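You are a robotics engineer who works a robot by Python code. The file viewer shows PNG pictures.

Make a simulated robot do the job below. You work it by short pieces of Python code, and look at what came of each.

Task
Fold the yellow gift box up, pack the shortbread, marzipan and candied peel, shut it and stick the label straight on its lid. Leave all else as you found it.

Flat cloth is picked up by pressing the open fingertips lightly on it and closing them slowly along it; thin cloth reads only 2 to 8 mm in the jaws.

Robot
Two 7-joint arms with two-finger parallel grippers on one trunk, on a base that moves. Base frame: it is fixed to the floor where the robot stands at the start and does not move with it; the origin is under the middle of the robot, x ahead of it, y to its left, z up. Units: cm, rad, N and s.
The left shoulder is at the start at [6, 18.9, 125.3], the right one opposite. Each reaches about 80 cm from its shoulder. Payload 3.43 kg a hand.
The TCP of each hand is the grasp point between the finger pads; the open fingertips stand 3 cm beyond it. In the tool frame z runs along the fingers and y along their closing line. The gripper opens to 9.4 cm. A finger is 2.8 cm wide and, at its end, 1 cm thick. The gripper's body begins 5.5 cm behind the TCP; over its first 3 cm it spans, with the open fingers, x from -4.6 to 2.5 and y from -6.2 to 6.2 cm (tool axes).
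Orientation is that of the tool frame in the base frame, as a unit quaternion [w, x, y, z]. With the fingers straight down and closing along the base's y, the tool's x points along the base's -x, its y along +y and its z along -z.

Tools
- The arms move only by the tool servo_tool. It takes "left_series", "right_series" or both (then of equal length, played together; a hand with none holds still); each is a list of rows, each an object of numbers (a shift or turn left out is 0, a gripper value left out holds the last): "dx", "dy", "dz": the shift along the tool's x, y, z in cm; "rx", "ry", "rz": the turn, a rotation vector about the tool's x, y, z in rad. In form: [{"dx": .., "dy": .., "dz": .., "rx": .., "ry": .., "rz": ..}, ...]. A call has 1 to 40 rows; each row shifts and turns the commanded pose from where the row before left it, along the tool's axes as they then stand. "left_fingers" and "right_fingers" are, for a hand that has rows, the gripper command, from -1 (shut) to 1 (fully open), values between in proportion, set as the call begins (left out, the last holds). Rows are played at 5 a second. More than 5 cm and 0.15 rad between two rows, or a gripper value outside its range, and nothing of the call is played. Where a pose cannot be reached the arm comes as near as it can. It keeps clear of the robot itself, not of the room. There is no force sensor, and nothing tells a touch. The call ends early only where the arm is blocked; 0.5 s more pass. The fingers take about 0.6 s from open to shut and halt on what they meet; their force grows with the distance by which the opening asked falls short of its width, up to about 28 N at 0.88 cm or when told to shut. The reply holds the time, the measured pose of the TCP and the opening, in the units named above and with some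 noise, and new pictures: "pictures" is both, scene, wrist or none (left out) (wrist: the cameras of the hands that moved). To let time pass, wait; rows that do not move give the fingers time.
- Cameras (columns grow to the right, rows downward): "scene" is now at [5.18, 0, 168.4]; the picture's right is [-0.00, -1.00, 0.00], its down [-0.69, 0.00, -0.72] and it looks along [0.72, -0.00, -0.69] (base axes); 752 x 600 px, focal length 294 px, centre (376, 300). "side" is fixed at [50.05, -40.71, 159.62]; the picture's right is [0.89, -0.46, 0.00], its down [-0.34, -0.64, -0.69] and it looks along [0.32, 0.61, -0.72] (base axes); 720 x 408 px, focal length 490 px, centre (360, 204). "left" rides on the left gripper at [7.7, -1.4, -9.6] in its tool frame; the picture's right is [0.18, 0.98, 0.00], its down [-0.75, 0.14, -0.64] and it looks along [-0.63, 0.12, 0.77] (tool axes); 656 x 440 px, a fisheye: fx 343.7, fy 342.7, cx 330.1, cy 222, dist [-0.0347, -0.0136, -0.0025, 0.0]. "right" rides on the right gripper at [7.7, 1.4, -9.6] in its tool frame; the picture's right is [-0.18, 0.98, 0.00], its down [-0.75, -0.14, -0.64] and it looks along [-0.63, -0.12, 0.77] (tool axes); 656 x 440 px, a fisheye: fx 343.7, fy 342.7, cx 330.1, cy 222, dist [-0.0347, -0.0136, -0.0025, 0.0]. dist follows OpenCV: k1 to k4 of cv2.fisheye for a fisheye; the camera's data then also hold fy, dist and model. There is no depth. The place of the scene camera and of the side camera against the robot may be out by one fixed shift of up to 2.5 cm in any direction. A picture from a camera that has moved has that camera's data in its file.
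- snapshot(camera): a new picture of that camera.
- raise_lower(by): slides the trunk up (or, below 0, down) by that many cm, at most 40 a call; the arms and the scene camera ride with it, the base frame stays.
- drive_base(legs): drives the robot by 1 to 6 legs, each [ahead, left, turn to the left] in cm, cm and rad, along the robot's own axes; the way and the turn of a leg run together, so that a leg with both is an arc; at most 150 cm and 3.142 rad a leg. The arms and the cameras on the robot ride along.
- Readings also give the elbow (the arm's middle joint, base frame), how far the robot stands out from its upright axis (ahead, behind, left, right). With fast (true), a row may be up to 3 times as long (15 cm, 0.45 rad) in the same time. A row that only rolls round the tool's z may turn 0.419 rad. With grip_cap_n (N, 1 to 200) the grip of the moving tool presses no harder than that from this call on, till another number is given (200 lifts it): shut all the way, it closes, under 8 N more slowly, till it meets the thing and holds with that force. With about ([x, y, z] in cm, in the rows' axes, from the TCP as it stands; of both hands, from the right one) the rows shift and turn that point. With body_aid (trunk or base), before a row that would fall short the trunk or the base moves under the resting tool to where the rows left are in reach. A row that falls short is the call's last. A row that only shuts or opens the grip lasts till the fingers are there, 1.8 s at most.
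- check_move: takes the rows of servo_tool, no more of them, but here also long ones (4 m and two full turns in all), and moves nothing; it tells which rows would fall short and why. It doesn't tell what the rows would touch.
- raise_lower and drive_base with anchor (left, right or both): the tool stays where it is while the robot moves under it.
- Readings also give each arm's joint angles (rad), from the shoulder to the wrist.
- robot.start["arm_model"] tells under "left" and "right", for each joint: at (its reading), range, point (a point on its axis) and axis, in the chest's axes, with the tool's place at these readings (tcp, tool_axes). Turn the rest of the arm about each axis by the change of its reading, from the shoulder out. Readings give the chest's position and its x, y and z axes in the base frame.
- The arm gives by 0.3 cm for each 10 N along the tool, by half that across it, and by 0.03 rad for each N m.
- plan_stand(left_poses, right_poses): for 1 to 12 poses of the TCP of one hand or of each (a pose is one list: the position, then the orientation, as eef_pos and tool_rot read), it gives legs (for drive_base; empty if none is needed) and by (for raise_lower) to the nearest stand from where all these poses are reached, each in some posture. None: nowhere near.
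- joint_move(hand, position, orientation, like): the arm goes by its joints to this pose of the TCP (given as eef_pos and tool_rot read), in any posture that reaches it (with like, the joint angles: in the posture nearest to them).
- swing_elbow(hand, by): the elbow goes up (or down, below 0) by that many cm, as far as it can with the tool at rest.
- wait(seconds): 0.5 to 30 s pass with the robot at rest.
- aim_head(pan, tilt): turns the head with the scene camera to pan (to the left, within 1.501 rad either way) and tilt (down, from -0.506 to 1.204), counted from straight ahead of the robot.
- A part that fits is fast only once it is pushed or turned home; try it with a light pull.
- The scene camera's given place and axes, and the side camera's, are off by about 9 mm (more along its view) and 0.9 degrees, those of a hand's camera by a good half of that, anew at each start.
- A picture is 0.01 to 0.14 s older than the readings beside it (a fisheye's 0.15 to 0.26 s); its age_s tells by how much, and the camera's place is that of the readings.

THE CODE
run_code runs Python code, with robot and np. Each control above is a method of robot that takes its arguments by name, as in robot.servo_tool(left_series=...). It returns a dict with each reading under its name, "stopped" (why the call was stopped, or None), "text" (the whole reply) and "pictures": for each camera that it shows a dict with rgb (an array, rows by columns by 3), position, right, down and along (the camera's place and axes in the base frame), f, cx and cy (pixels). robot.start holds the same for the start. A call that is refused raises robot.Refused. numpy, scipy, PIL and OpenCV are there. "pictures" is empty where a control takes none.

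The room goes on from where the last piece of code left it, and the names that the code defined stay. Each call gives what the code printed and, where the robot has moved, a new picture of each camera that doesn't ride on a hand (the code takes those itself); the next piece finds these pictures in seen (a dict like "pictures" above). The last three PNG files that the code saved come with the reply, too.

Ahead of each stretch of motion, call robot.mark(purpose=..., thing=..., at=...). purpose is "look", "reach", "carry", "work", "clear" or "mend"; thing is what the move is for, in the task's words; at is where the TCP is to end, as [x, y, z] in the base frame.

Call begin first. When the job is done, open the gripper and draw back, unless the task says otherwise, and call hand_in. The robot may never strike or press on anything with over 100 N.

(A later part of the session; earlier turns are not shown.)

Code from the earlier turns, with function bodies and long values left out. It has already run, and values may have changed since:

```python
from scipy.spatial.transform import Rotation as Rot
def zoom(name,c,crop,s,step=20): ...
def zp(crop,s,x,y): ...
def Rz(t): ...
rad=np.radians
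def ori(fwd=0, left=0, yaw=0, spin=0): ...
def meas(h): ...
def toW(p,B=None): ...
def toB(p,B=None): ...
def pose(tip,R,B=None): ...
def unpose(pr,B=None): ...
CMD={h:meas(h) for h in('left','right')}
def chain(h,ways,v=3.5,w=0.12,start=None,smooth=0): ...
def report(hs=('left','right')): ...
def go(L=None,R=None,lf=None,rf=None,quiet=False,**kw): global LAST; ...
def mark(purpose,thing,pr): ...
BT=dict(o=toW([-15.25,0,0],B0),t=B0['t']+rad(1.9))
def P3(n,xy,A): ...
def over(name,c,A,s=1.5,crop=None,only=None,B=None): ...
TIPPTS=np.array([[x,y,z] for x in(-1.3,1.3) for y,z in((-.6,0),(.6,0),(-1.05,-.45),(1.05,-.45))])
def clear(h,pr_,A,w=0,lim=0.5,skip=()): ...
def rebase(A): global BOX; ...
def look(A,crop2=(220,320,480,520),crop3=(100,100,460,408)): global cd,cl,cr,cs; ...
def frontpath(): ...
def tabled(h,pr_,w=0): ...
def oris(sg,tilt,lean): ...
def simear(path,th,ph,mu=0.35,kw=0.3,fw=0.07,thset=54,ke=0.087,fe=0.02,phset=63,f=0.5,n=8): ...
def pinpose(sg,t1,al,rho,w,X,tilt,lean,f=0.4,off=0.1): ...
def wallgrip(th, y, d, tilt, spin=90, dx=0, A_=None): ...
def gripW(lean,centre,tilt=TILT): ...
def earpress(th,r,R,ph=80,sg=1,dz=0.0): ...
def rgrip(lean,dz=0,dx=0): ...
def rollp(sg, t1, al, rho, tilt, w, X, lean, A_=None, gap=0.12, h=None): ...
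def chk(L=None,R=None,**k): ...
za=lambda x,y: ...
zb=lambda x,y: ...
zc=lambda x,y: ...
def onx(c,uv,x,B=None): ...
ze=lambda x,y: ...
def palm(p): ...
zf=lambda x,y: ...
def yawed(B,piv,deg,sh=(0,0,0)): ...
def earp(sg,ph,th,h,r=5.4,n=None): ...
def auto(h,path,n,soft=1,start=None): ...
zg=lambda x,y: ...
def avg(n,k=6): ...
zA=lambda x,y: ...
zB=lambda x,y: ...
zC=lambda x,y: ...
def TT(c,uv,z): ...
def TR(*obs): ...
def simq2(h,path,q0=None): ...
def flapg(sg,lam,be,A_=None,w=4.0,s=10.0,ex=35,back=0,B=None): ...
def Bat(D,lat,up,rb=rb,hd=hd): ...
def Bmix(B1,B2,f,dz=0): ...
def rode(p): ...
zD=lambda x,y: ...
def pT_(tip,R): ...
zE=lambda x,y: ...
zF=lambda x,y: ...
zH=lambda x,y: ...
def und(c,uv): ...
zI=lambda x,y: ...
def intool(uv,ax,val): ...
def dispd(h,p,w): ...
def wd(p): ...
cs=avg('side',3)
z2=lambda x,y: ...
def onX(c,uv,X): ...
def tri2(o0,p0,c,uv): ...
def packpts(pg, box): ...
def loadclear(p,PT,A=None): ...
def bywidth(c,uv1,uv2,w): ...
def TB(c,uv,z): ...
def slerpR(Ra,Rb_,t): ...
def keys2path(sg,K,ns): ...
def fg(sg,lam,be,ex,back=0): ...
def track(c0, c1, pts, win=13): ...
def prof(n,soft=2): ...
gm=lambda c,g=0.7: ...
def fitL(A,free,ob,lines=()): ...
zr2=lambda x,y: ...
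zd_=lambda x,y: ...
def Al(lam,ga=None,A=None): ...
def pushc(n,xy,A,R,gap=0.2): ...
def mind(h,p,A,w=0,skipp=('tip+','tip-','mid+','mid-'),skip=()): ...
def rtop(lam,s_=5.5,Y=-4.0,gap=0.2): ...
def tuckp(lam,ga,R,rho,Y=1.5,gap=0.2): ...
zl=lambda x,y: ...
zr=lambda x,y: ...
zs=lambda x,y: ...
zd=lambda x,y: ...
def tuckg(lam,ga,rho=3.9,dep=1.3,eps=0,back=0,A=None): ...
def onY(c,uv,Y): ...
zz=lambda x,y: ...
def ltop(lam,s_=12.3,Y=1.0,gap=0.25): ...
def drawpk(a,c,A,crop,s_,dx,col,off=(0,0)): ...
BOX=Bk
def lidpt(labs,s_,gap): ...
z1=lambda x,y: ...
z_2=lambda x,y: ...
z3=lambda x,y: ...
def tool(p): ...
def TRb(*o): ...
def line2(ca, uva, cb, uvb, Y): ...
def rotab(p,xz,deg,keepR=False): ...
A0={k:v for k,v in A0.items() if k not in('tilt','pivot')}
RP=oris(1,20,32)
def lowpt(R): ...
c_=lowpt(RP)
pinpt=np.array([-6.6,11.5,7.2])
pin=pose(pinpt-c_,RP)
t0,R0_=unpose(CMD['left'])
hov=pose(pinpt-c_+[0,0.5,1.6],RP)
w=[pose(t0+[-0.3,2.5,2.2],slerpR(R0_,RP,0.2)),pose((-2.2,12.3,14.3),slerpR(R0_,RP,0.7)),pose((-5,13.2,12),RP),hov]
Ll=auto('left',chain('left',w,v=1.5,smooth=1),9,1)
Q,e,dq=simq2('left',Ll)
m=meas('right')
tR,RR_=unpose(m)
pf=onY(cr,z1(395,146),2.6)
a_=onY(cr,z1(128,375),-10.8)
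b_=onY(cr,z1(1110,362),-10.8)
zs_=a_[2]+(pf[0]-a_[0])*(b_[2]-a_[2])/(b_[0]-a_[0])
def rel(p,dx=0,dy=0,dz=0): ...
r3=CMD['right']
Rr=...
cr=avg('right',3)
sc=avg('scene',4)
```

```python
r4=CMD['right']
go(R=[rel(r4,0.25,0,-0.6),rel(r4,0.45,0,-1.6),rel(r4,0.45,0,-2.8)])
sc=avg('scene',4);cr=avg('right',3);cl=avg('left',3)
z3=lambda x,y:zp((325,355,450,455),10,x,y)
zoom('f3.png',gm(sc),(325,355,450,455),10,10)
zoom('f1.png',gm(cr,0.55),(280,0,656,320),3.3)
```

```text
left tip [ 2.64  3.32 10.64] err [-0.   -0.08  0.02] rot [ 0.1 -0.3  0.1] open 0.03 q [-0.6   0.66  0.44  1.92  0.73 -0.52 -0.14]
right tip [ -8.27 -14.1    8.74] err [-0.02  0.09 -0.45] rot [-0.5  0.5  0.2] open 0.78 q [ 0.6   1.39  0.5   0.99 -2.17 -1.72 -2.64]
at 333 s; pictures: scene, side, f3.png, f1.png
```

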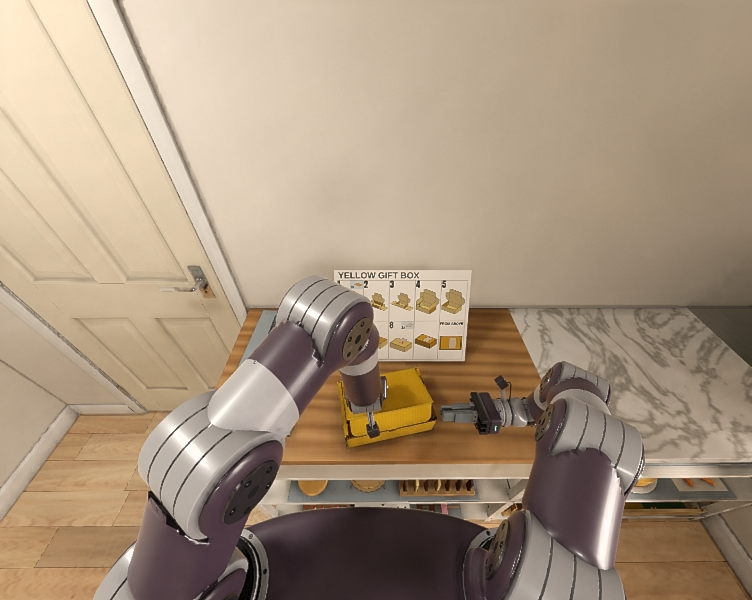

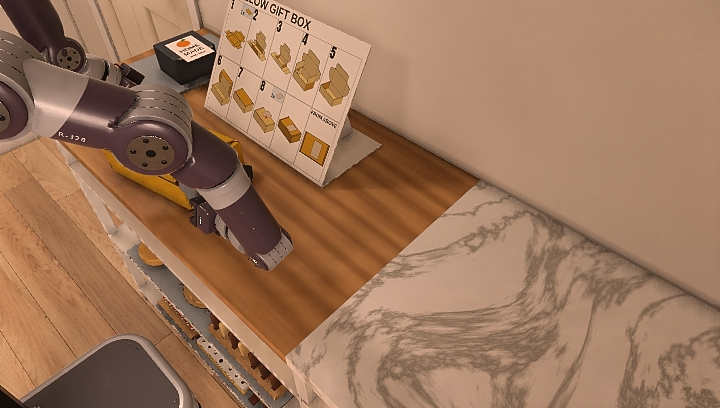

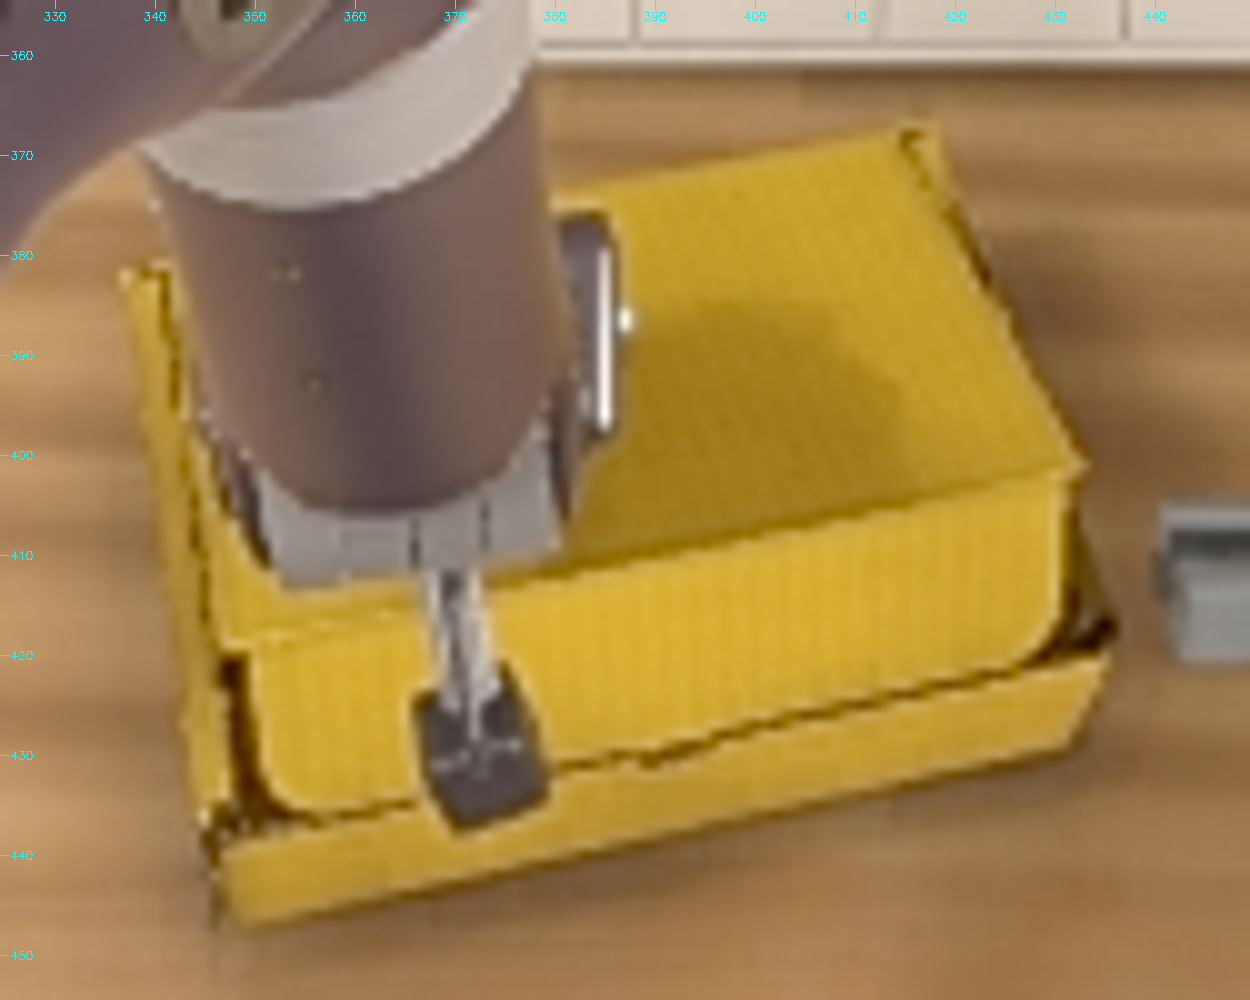

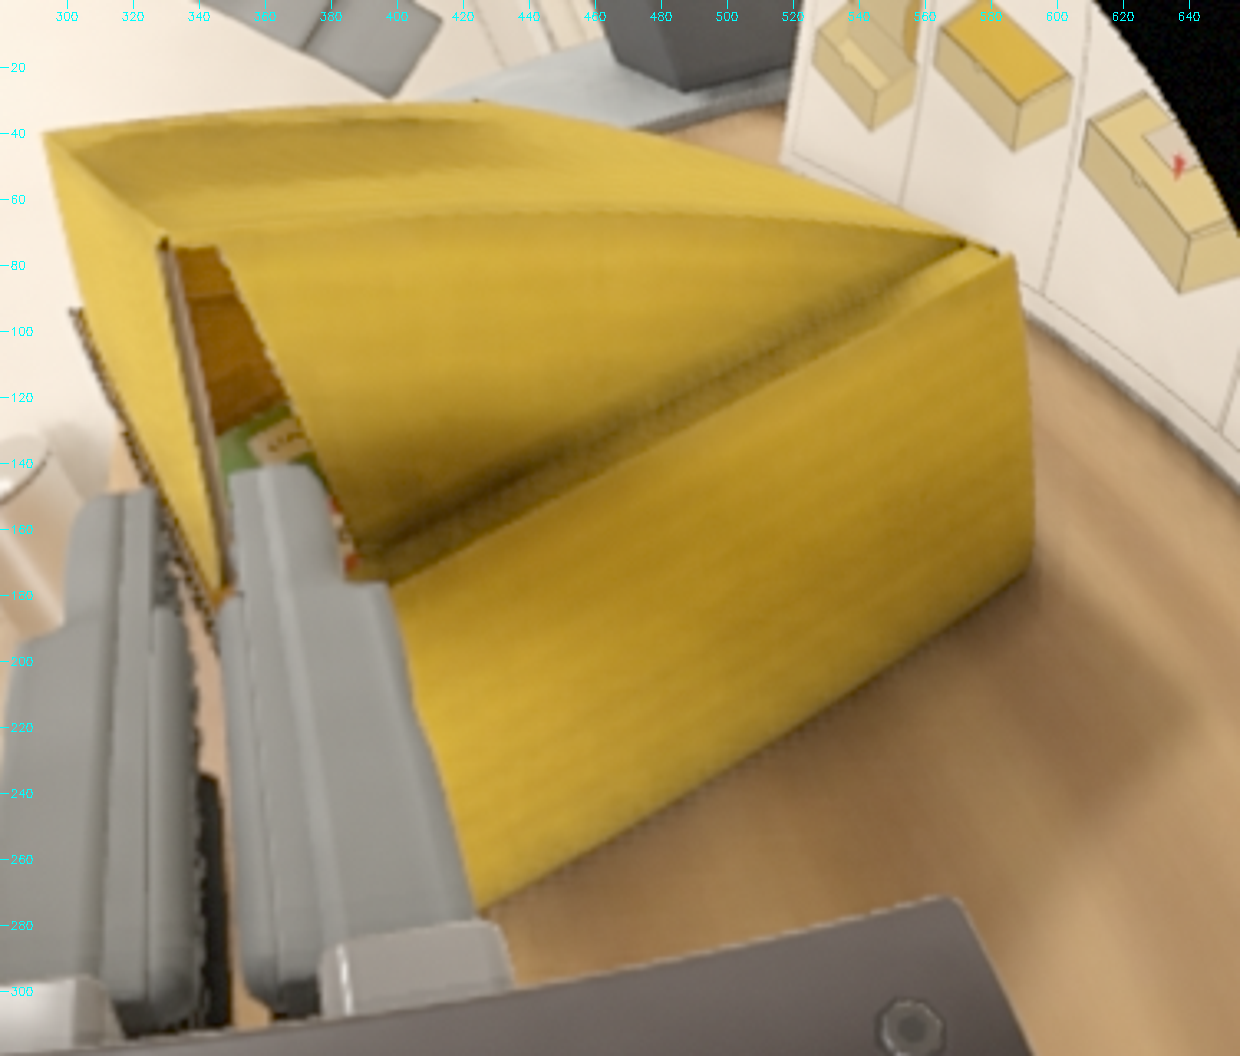

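```python
A=dict(A0,x=-0.3,y=-1.1,yaw=0.7);A['front']=84;A['back']=87;A['lid']=72
z1=lambda x,y:zp((280,0,656,320),3.3,x,y)
ob=[(sc,'outR',(7.7,-18.7),z3(932,124)),(sc,'outL',(7.7,18.7),z3(125,268)),(sc,'front',(-14.65,-11.5),z3(1110,655)),(sc,'front',(-14.65,11.5),z3(217,848)),(sc,'base',(-7.75,-11.6),z3(1075,748)),(sc,'base',(-7.75,11.6),z3(225,926)),(sc,'lid',(29.55,-10.75),z3(1085,468)),(sc,'lid',(29.55,10.75),z3(222,648)),(sc,'front',(-13.6,0),z3(655,766)),(sc,'outL',(-7.7,18.7),z3(198,815)),(sc,'outR',(-7.7,-18.7),z3(1115,618))]
ln=[(sc,'lid',(14.55,-10),(14.55,10),z3(720,162)),(sc,'base',(-7.8,-11),(-7.8,11),z3(650,838))]
A2=fitL(A,['x','y','yaw','lid','front','back'],ob,ln)
A0=rebase(A2)
print('green label near end',TB(cr,z1(250,438),1.5),TB(cr,z1(272,466),1.5),'green left edge',TB(cr,z1(285,403),1.5),TB(cr,z1(220,432),1.5))
for nm,xy,Y in [('back top',(1013,255),-11.9),('back bottom',(1035,565),-11.9),('bottom',(485,905),-11.9),('hinge R',(965,243),-10.8),('lid corner',(168,245),-10.8),('front top L',(72,312),11.5)]: print(nm,onY(cr,z1(*xy),Y))
```

```text
{'x': -0.45, 'y': -0.99, 'yaw': 1.24, 'lid': 68.21, 'front': 82.83, 'back': 89.56} lam 22.2 res [-1.   0.4  1.1  0.2 -0.3  0.3  0.1 -0.1 -1.1 -0.4  0.1  0.1 -0.5  0.3
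  0.  -0.3  1.6 -0.4  1.2 -0.1 -0.9  0.7  0.2 -0.2]
box in T [13.13 48.63  0.  ] 11.6
green label near end [-5.77  5.84  1.5 ] [-5.74  3.44  1.5 ] green left edge [-4.24  6.93  1.5 ] [-6.42  7.33  1.5 ]
back top [  7.5  -11.9    6.47]
back bottom [  7.6  -11.9   -0.81]
bottom [ -6.76 -11.9   -0.76]
hinge R [  7.23 -10.8    6.45]
lid corner [ -6.5  -10.8   12.02]
front top L [-8.58 11.5   6.16]
at 333 s; pictures: none, as the robot has not moved
```

```python
A0['tuck']=88
RLg=Rz(rad(-28))@oris(1,28,33)
def sidept(sg,R,pt,ov):
    Q=TIPPTS@R.T;c=Q[np.argmin(sg*Q[:,1])];return np.array([pt[0],sg*(11.9-ov),pt[1]])-c
def Bt(x,y,yaw): return dict(o=toW([x,y,0],BT),t=BT['t']+rad(yaw))
B0=toB(BOX['o'],BT);yaw0=np.degrees(BOX['t']-BT['t'])
def sidepose(sg,R,th,B,ov,pt=(-5.3,4.2)):
    c=np.array([7.85,-0.3]);v=np.array(pt)-c;a=rad(th);p=c+np.array([v[0]*np.cos(a)+v[1]*np.sin(a),-v[0]*np.sin(a)+v[1]*np.cos(a)])
    return pose(sidept(sg,R,p,ov),R,B)
Rc=unpose(CMD['right'])[1]
for spin in (150,165,180,-165,-150):
  for lean,yaw in ((55,60),):
    R=ori(lean,0,yaw,spin);p=chain('right',[sidepose(-1,R,0,BOX,-1),sidepose(-1,R,36,Bt(14,43,6),0.4),sidepose(-1,R,0,Bt(14.5,37,0),0.4)],v=2,w=0.1)
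    Q,e,dq=simq2('right',p);print(spin,round(np.degrees(np.linalg.norm(Rot.from_matrix(R@Rc.T).as_rotvec()))),e,dq,Q[-1].round(2),Q[:,6].min().round(2),tabled('right',p[-1]),np.sort((TIPPTS@R.T)[:,1])[::-1][:3].round(2))
p=chain('left',[sidepose(1,RLg,0,BOX,-1),sidepose(1,RLg,36,Bt(14,43,6),0.4),sidepose(1,RLg,0,Bt(14.5,37,0),0.4)],v=2,w=0.1)
Q,e,dq=simq2('left',p);print(e,dq,Q[::4].round(2),tabled('left',p[-1]),np.sort((TIPPTS@RLg.T)[:,1])[:3].round(2))
for th in (0,36):
    A=dict(Al(13),pivot=7.85,tilt=-th);print(th,mind('left',sidepose(1,RLg,th,BOX,0),A,0,skipp=('tip+','tip-')),mind('right',sidepose(-1,ori(55,0,60,165),th,BOX,0),A,0,skipp=('tip+','tip-')),P3('tuck',(35.9,0),A).round(1))
```

```text
150 44 0.0 0.09 [ 0.81  1.    0.68  1.35 -1.93 -1.   -2.49] -2.62 ('tip+', 1.91) [0.64 0.63 0.17]
165 39 0.0 0.11 [ 0.8   0.99  0.71  1.31 -1.94 -1.   -2.73] -2.76 ('tip+', 2.02) [0.82 0.78 0.09]
180 40 0.0 0.11 [ 0.8   0.94  0.81  1.22 -1.96 -1.02 -2.95] -2.97 ('tip+', 2.28) [0.95 0.85 0.35]
-165 46 0.0 0.28 [ 0.79  0.73  1.4   0.61 -2.08 -1.12 -2.96] -2.97 ('tip-', 2.27) [1.   0.84 0.58]
-150 55 0.8 0.31 [ 0.78  0.78  1.63  0.1  -2.18 -1.25 -2.97] -2.97 ('tip-', 2.4) [1.   0.77 0.76]
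0.0 0.27 [[-0.54  0.63  0.52  1.95  0.46 -0.56  0.07]
 [-0.24  0.68  0.71  2.02 -0.28 -0.89  0.41]
 [ 0.05  0.8   0.73  1.97 -0.73 -0.98  0.42]
 [-0.08  0.7   0.57  1.98 -0.82 -0.81  0.66]
 [-0.21  0.81  0.58  1.88 -0.76 -0.82  0.65]] ('tip+', 1.89) [-0.77 -0.69 -0.33]
0 (0.9, 'mid-/outL') (1.2, 'mid-/outR') [-8.4  0.   3.9]
36 (0.9, 'mid-/outL') (1.2, 'mid-/outR') [-2.9  0.  12.7]
at 333 s; pictures: none, as the robot has not moved
```

```python
A0['back']=87.5;A0['front']=83.5
RRg=ori(55,0,60,158)
t0,RLc=unpose(CMD['left']);print(t0)
lp=lambda lam,gap=0.2:pushc('lid',(14.65+8.0,4.5),Al(lam),RLc,gap)
La=chain('left',[(*lp(22,0.5),1),(*lp(19),1),(*lp(15.5),1),(*lp(12.5),1),(*lp(11.5,0.1),1)])
preL=sidepose(1,RLg,0,BOX,-1.2);preR=sidepose(-1,RRg,0,BOX,-1.2)
t1=unpose(La[-1])[0]
w=[pose(t1+[0,1,2],slerpR(RLc,RLg,0.1)),pose((-1.5,12,11.6),slerpR(RLc,RLg,0.55)),pose((-4,15,8.5),slerpR(RLc,RLg,0.9)),preL]
Lb=auto('left',chain('left',w,start=La[-1],v=1.5,smooth=1),9,1,start=La[-1])
Rb_=auto('right',chain('right',[pose((-7,-15,7),slerpR(Rc,RRg,0.6)),preR],v=1.5,smooth=1),8,1)
print([unpose(p)[0].round(1) for p in La]);print([mind('left',p,Al(13),0,skipp=()) for p in Lb]);print([mind('right',p,Al(13),0,skipp=()) for p in Rb_])
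chk(L=La+Lb,R=[CMD['right']]*len(La)+Rb_)
mark('work','lid of the gift box',La[-1])
go(L=La)
sc=avg('scene',2);cr=avg('right',2)
over('f1.png',cr,Al(13),2);over('f2.png',sc,Al(13),6,(310,345,470,465))
```

```text
[ 3.18718704  4.31533175 10.61936268]
[array([ 1.7,  4.3, 11.1]), array([ 1.5,  4.3, 10.5]), array([ 1.3,  4.3, 10. ]), array([1.2, 4.3, 9.6]), array([1.1, 4.3, 9.4])]
[(1.0, 'tip+/lid'), (1.8, 'tip+/lid'), (1.6, 'tip+/lid'), (1.7, 'tip-/lid'), (2.1, 'tip-/flapL'), (2.9, 'tip-/outL'), (2.1, 'tip-/outL'), (1.6, 'tip-/outL'), (1.3, 'tip-/outL')]
[(1.8, 'tip+/outR'), (2.2, 'tip+/outR'), (2.5, 'tip-/outR'), (2.6, 'tip-/outR'), (2.5, 'tip-/outR'), (2.0, 'tip-/outR'), (1.5, 'tip-/outR'), (1.2, 'tip-/outR')]
every row is in reach
left tip [1.48 4.19 9.58] err [ 0.34 -0.1   0.22] rot [ 0.  -0.6  0.2] open 0.03 q [-0.65  0.67  0.48  1.93  0.72 -0.58 -0.07]
right tip [ -8.11 -12.9    8.75] err [-0.03  0.13 -0.43] rot [-0.5  0.5  0.2] open 0.78 q [ 0.6   1.39  0.49  0.99 -2.17 -1.72 -2.64]
at 334 s; pictures: scene, side, f1.png, f2.png
```

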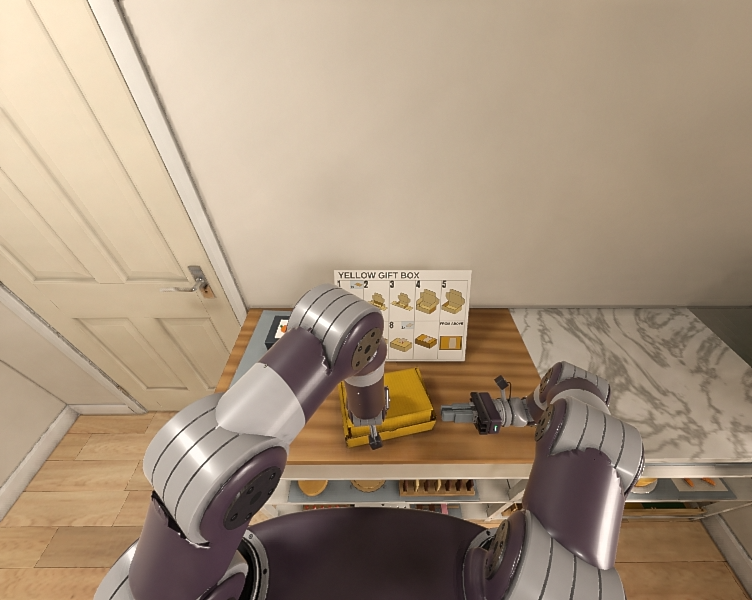

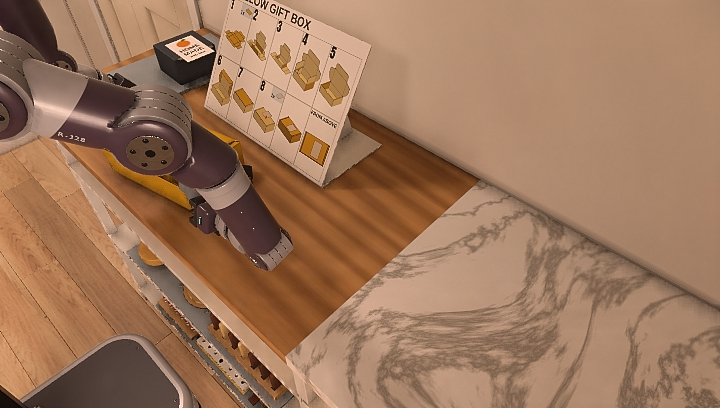

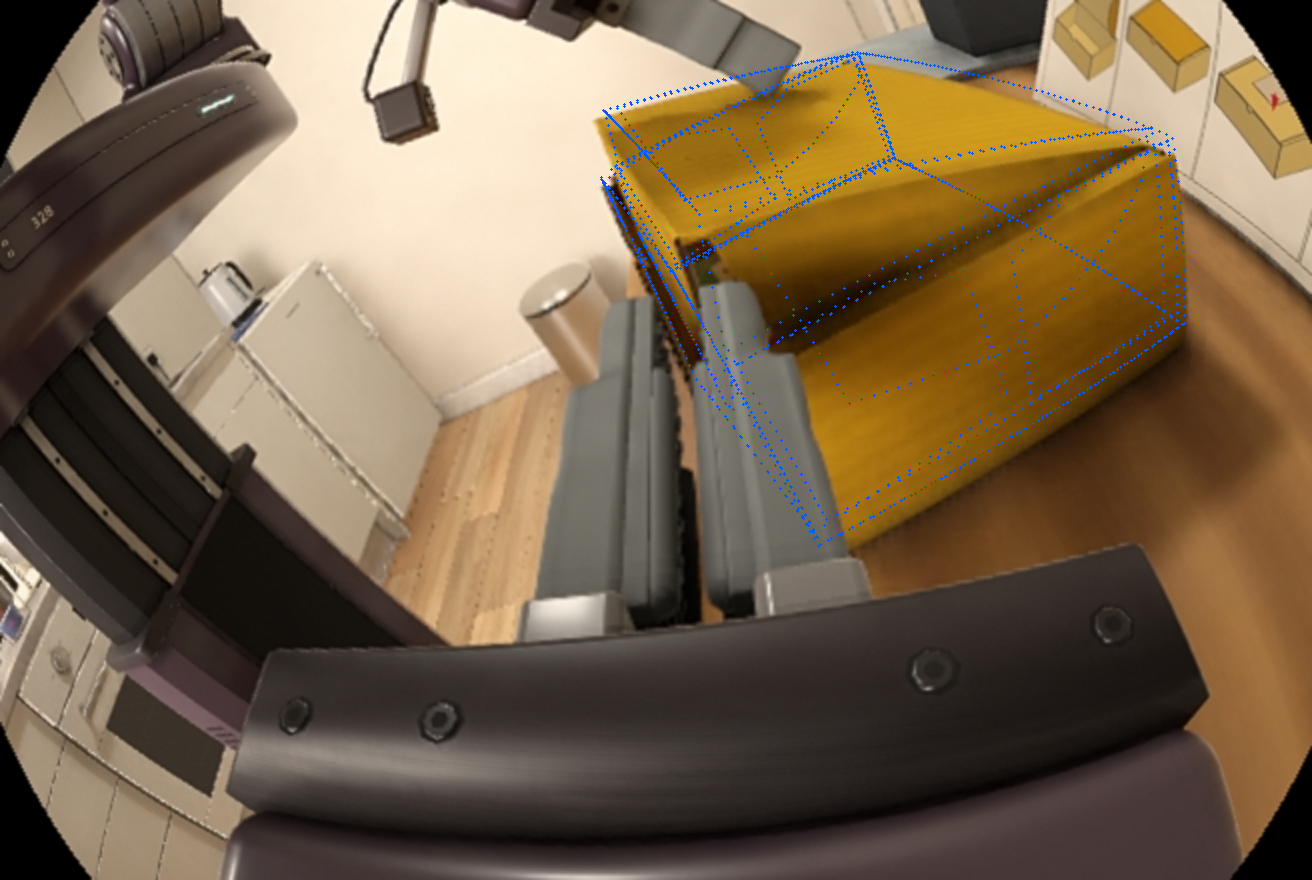

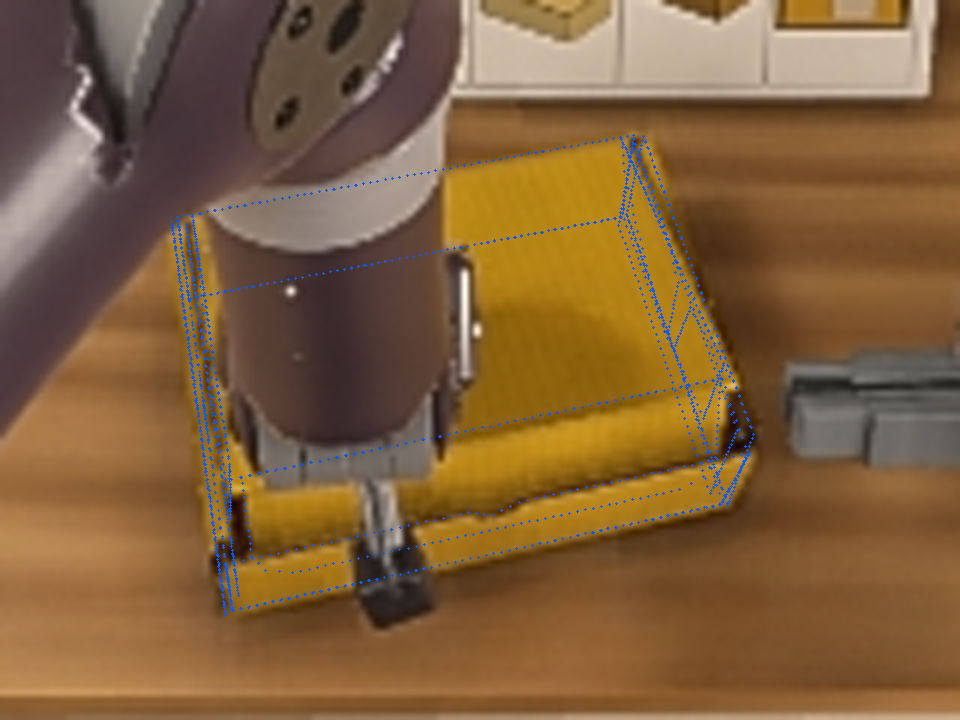

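```python
mark('mend','gift box',preL)
go(L=Lb,R=Rb_,rf=-1)
look(Al(12.5),crop2=(290,330,490,480),crop3=(60,60,300,240))
```

```text
left tip [-5.89 14.09  2.88] err [-0.04  0.23  0.13] rot [ 0.3 -0.2  0.1] open 0.03 q [ 0.1   0.78  0.84  1.92 -0.73 -1.    0.36]
right tip [ -5.68 -13.76   3.  ] err [-0.03  0.08 -0.02] rot [-0.3  0.3 -0.1] open 0.0 q [ 0.55  0.96  0.74  1.34 -1.87 -0.98 -2.64]
at 337 s; pictures: scene, side, o1.png, o2.png, o3.png
```

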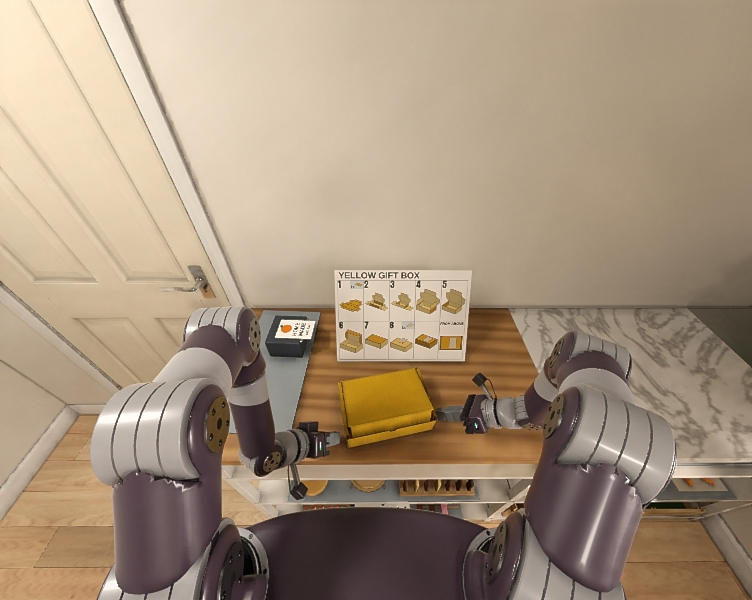

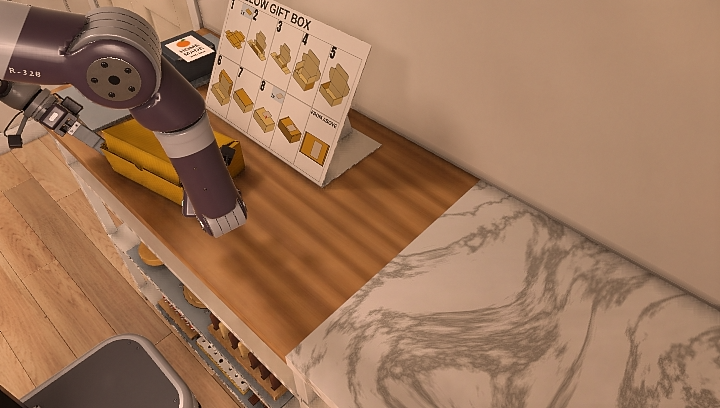

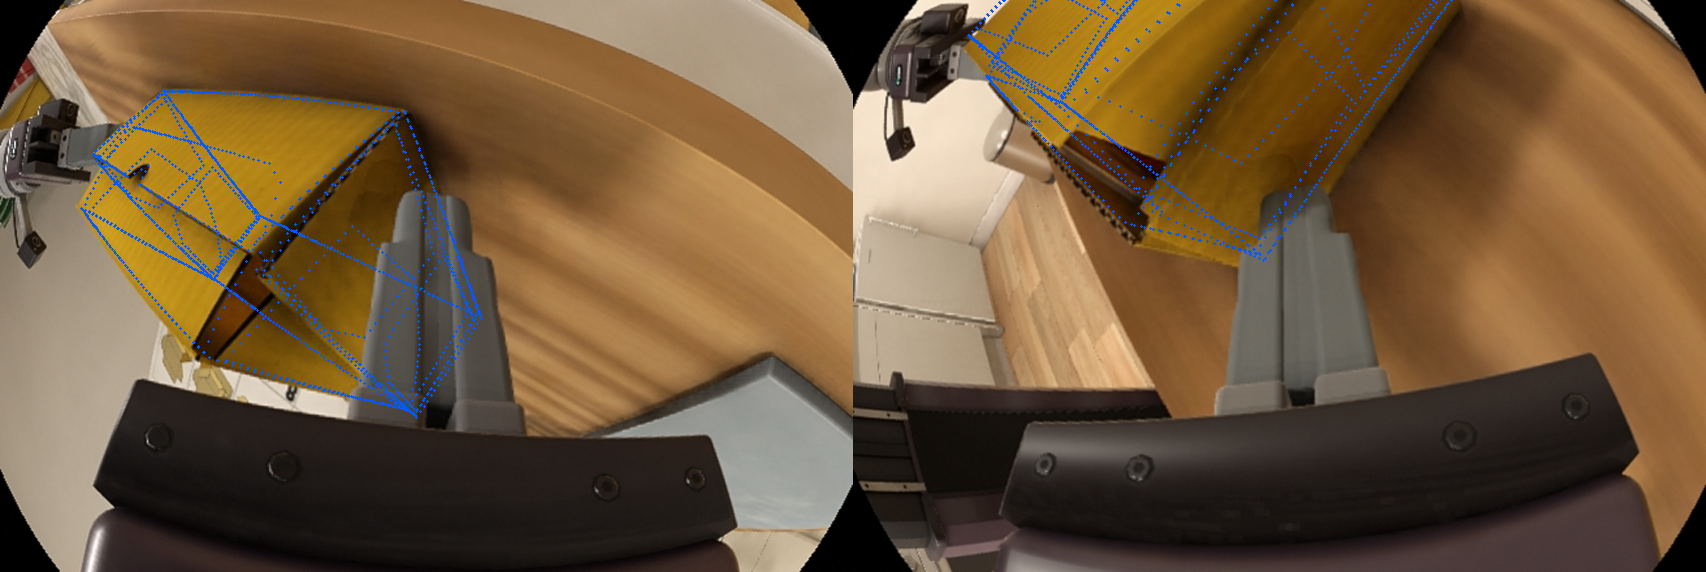

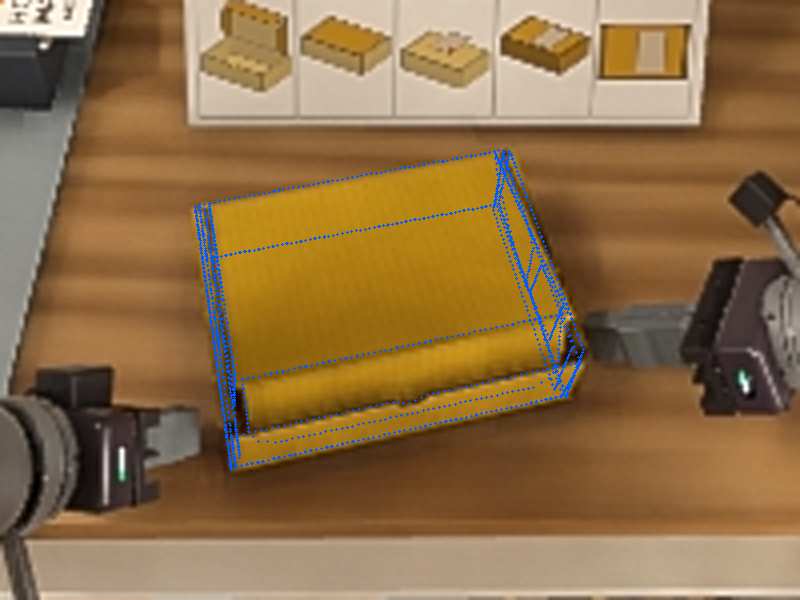

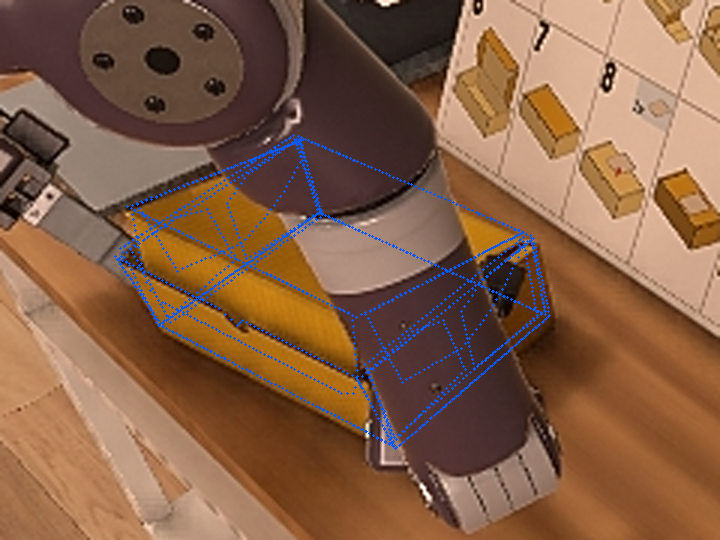

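```python
OVL,OVR=0.65,0.45
gl=sidepose(1,RLg,0,BOX,OVL);gr=sidepose(-1,RRg,0,BOX,OVR)
go(L=chain('left',[(*gl,3)]),R=chain('right',[(*gr,3)]))
for h,sg,R in (('left',1,RLg),('right',-1,RRg)):
    t,Rm_=unpose(meas(h));Q=TIPPTS@Rm_.T+t;print(h,Q[np.argmin(sg*Q[:,1])].round(2))
look(Al(12.5),crop2=(290,330,490,480),crop3=(60,60,300,240))
```

```text
left tip [-5.79 12.43  2.69] err [ 0.06  0.42 -0.06] rot [0.5 0.  0.9] open 0.03 q [ 0.02  0.78  0.84  1.91 -0.66 -1.02  0.4 ]
right tip [ -5.46 -12.68   2.96] err [ 0.19 -0.49 -0.06] rot [-0.7  0.2 -0.5] open 0.0 q [ 0.52  0.94  0.76  1.36 -1.82 -0.96 -2.67]
left [-5.23 11.66  4.13]
right [ -5.1  -11.93   4.13]
at 338 s; pictures: scene, side, o1.png, o2.png, o3.png
```

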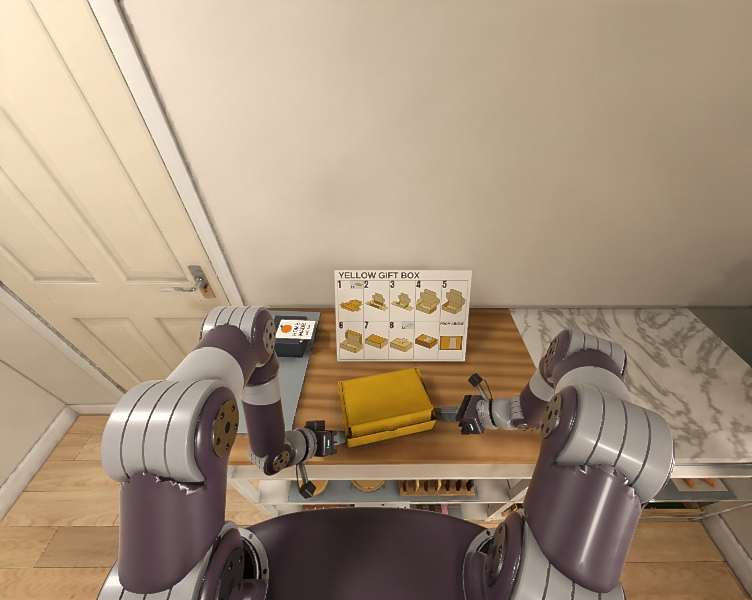

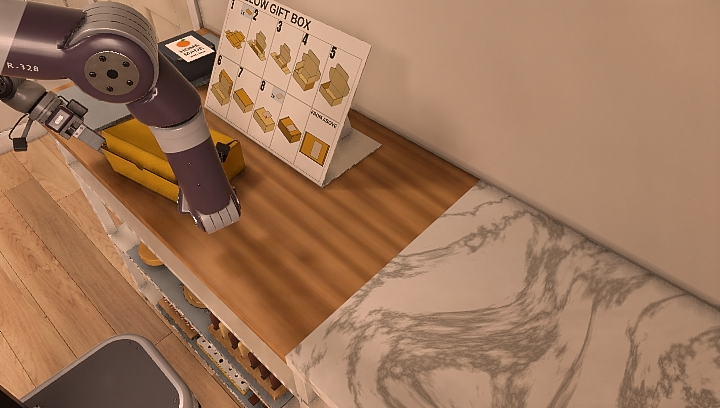

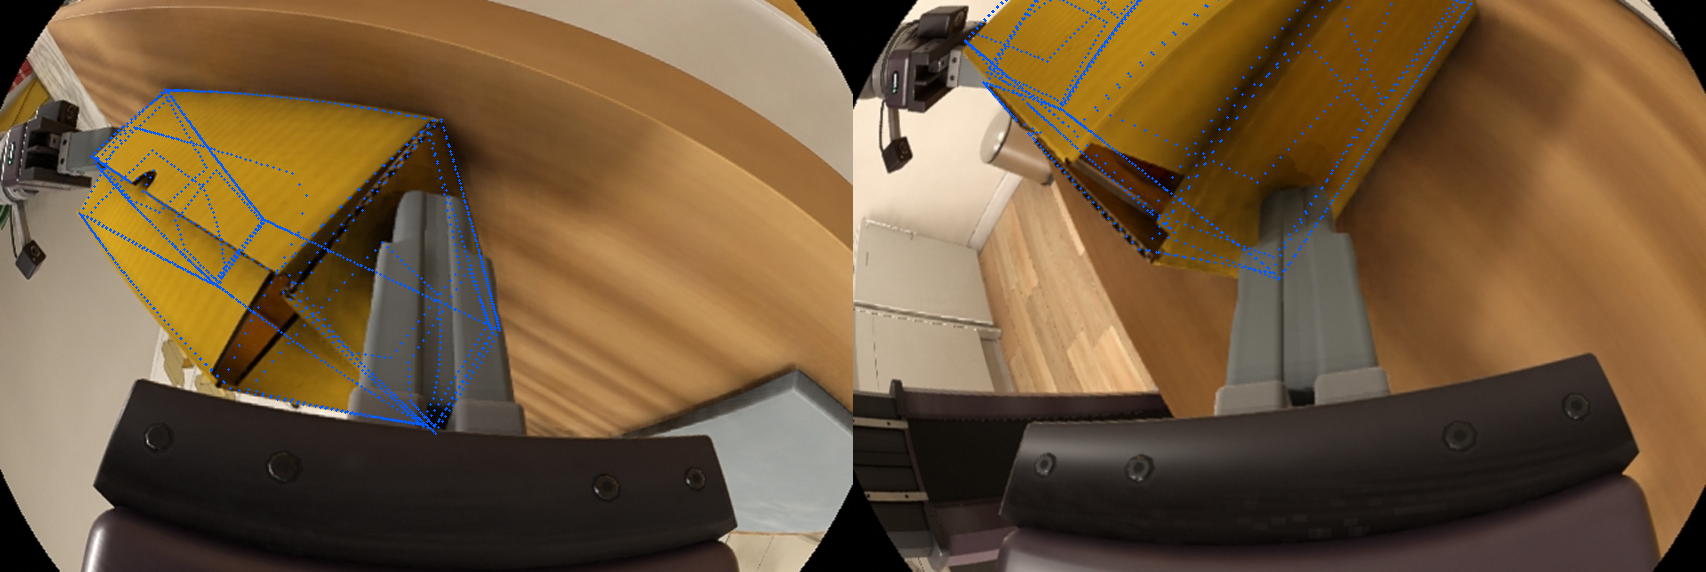

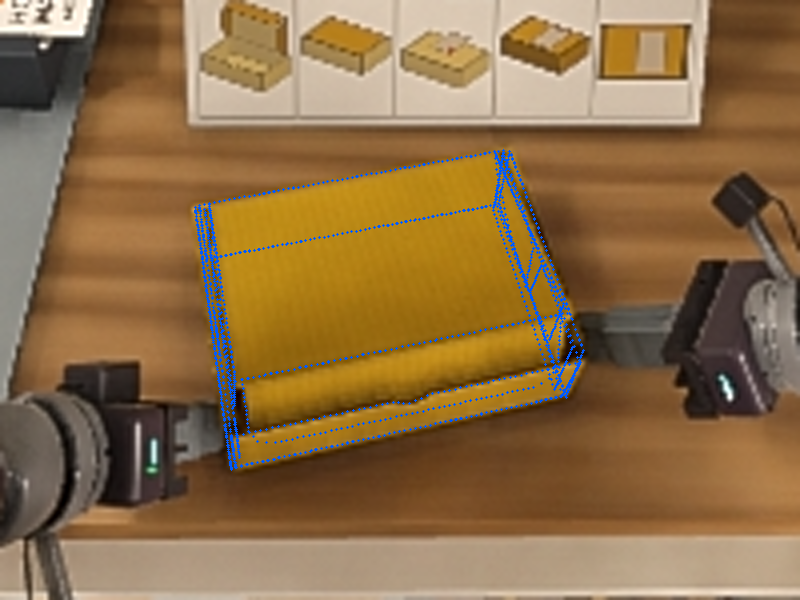

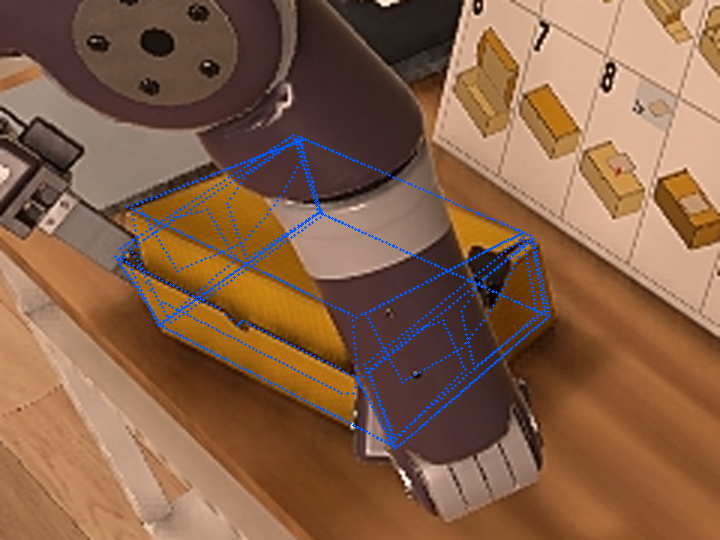

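```python
def Bmix(a,b,t): return Bt(*(np.array(a)*(1-t)+np.array(b)*t))
Bs=(B0[0],B0[1],yaw0);Bm=(14.0,43.0,6.0);Be=(14.5,37.0,0.0)
u=prof(12,2)
Ll=[sidepose(1,RLg,36*t,Bmix(Bs,Bm,t**1.5),OVL) for t in u];Rr=[sidepose(-1,RRg,36*t,Bmix(Bs,Bm,t**1.5),OVR) for t in u]
chk(L=Ll,R=Rr)
mark('mend','shortbread, marzipan and candied peel in the gift box',Ll[-1])
go(L=Ll,R=Rr)
Bk=BOX;BOX=Bt(*Bm)
report()
look(dict(Al(12.5),pivot=7.85,tilt=-36),crop2=(300,310,500,460),crop3=(60,60,320,260))
```

```text
every row is in reach
left tip [0.27 6.81 9.44] err [ 0.07  0.47 -0.17] rot [0.9 0.3 1.1] open 0.03 q [-0.11  0.64  0.64  1.9  -0.83 -0.75  0.72]
right tip [ -1.98 -18.27   9.72] err [-0.02 -0.5  -0.17] rot [-0.5  0.4 -0.4] open 0.0 q [ 0.57  0.84  0.63  1.42 -1.89 -1.01 -2.46]
left tip [-0.67 12.49  9.44] err [ 0.02  0.47 -0.17] rot [0.9 0.3 1.1] open 0.03 q [-0.11  0.64  0.64  1.9  -0.83 -0.75  0.72]
right tip [ -0.46 -12.69   9.72] err [ 0.03 -0.5  -0.17] rot [-0.5  0.4 -0.4] open 0.0 q [ 0.57  0.84  0.63  1.42 -1.89 -1.01 -2.46]
at 341 s; pictures: scene, side, o1.png, o2.png, o3.png
```

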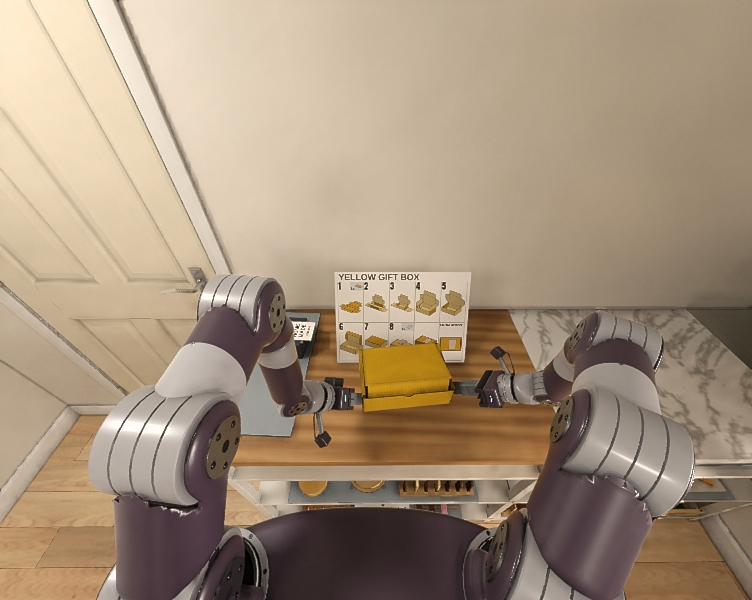

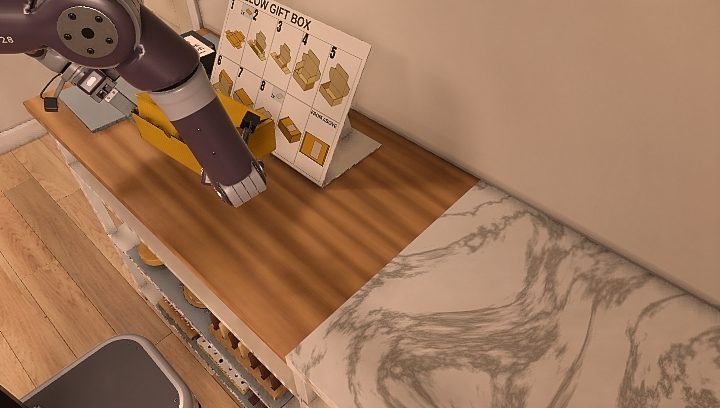

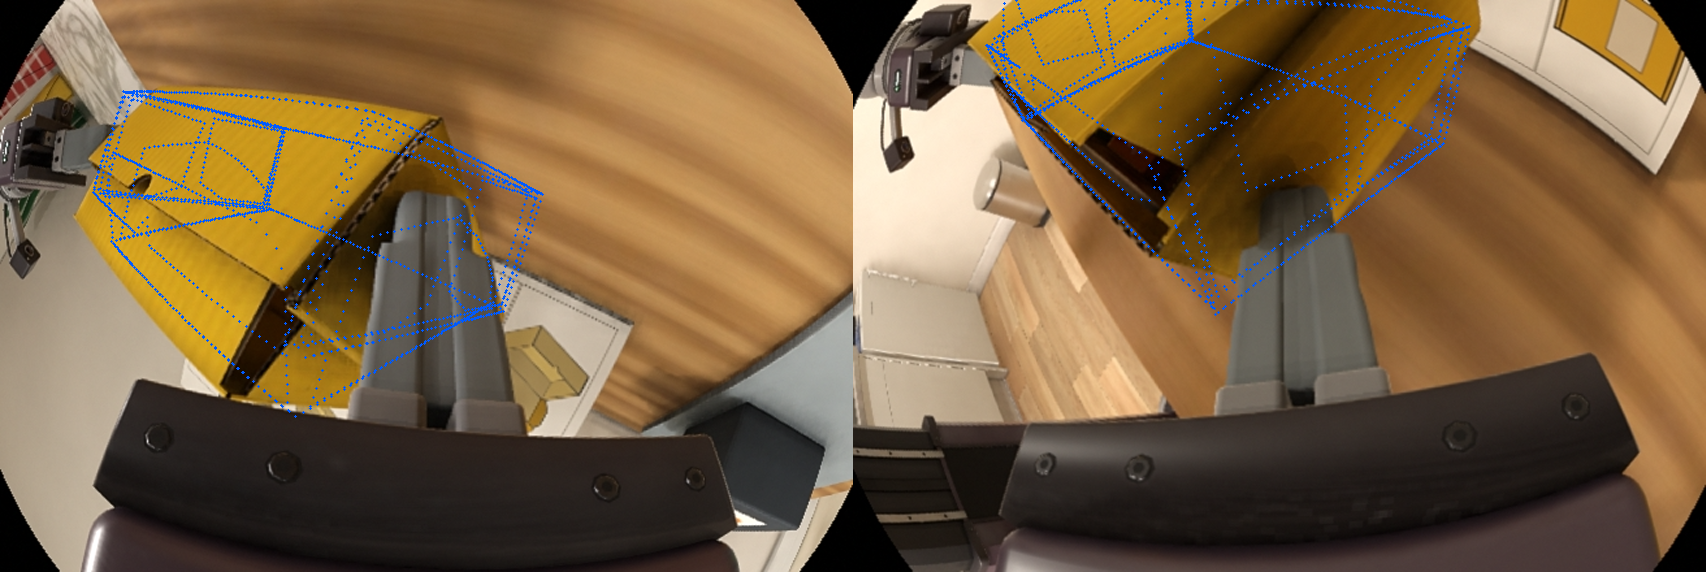

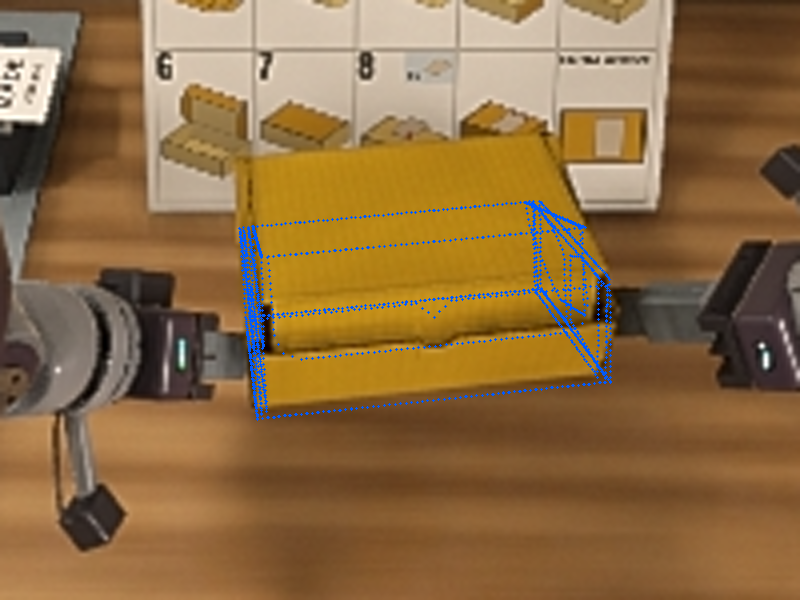

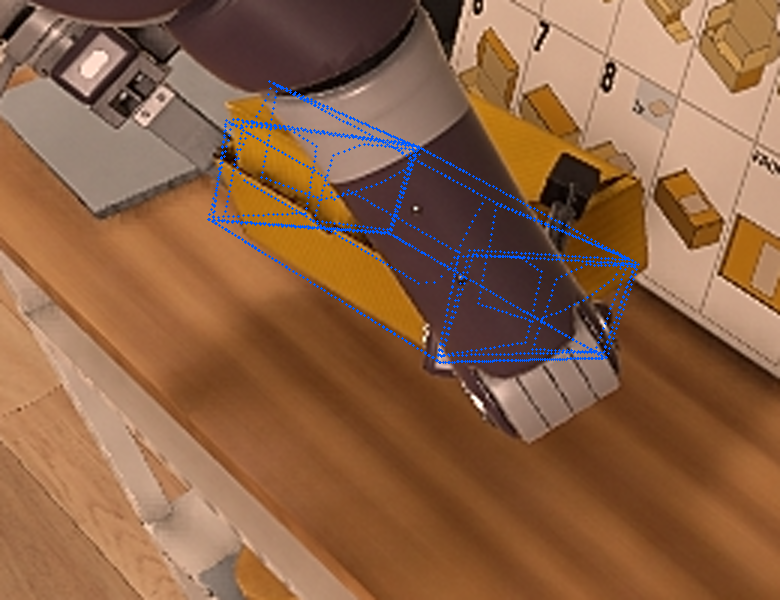

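```python
zs2=lambda x,y:zp((300,310,500,460),4,x,y)
ob=[(cs,'outL',(7.7,18.7),zs2(236,158)),(cs,'outR',(7.7,-18.7),zs2(553,133)),(cs,'base',(-7.75,11.6),zs2(255,408)),(cs,'base',(-7.75,-11.6),zs2(605,378)),(cs,'front',(-13.6,0),zs2(435,346)),(cl,'base',(-7.75,11.6),zl(440,118)),(cl,'outL',(-7.7,18.7),zl(298,305)),(cl,'front',(-13.6,0),zl(146,175)),(cr,'outR',(-7.7,-18.7),zr(1165,240)),(cr,'outR',(7.7,-11.6),zr(1478,28))]
A2=fitL(dict(Al(12.5),pivot=-5.3,tilt=-8,z=6,x=4),['x','y','z','yaw','tilt'],ob)
print(P3('base',(7.75,0),A2).round(1),P3('lid',(14.65,0),A2).round(1))
cax=(-0.1,10.9)
for th in (20,30):
    Ll=[rotab(CMD['left'],cax,-th*t) for t in prof(7,1)];Rr=[rotab(CMD['right'],cax,-th*t) for t in prof(7,1)]
    print(simq2('left',Ll)[0][-1].round(2),simq2('left',Ll)[1:],simq2('right',Rr)[0][-1].round(2))
```

```text
{'x': 4.76, 'y': -0.29, 'z': 6.65, 'yaw': -1.58, 'tilt': -4.07} lam 12.5 res [ 1.8 -0.2  1.3  1.1  0.4 -0.7 -1.6  0.3  0.7  0.7 -3.3  0.3  0.3 -1.4
  3.3 -1.3 -5.  -2.7  0.6  0.1]
[12.5 -0.5  5.6] [13.1 -0.5 12.6]
[-0.07  0.81  0.31  1.89 -1.52 -0.63  1.53] (np.float64(0.0), np.float64(0.14)) [ 0.49  0.9   0.47  1.38 -2.18 -1.   -1.91]
[-0.06  0.91  0.19  1.83 -1.85 -0.69  1.94] (np.float64(0.0), np.float64(0.22)) [ 0.46  0.96  0.4   1.33 -2.33 -1.06 -1.64]
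at 341 s; pictures: none, as the robot has not moved
```

```python
Ll=[rotab(CMD['left'],cax,-30*t) for t in prof(9,1)];Rr=[rotab(CMD['right'],cax,-30*t) for t in prof(9,1)]
A=dict(Al(12.5),pivot=7.85,tilt=-34)
print(mind('left',Ll[-1],A,0,skipp=('tip+','tip-')),mind('right',Rr[-1],A,0,skipp=('tip+','tip-')));chk(L=Ll,R=Rr)
go(L=Ll+[Ll[-1]],R=Rr+[Rr[-1]])
look(A,crop2=(300,310,500,460),crop3=(60,60,320,260))
```

```text
(0.3, 'mid-/outL') (0.7, 'mid-/outR')
every row is in reach
left tip [-1.17 12.39 10.17] err [0.09 0.37 0.09] rot [ 0.8 -0.4  0.7] open 0.03 q [-0.05  0.9   0.18  1.86 -1.83 -0.67  1.92]
right tip [ -0.83 -12.82  10.2 ] err [ 0.11 -0.62 -0.03] rot [-0.9  0.3 -0.5] open 0.0 q [ 0.46  0.95  0.39  1.34 -2.34 -1.05 -1.63]
at 344 s; pictures: scene, side, o1.png, o2.png, o3.png
```

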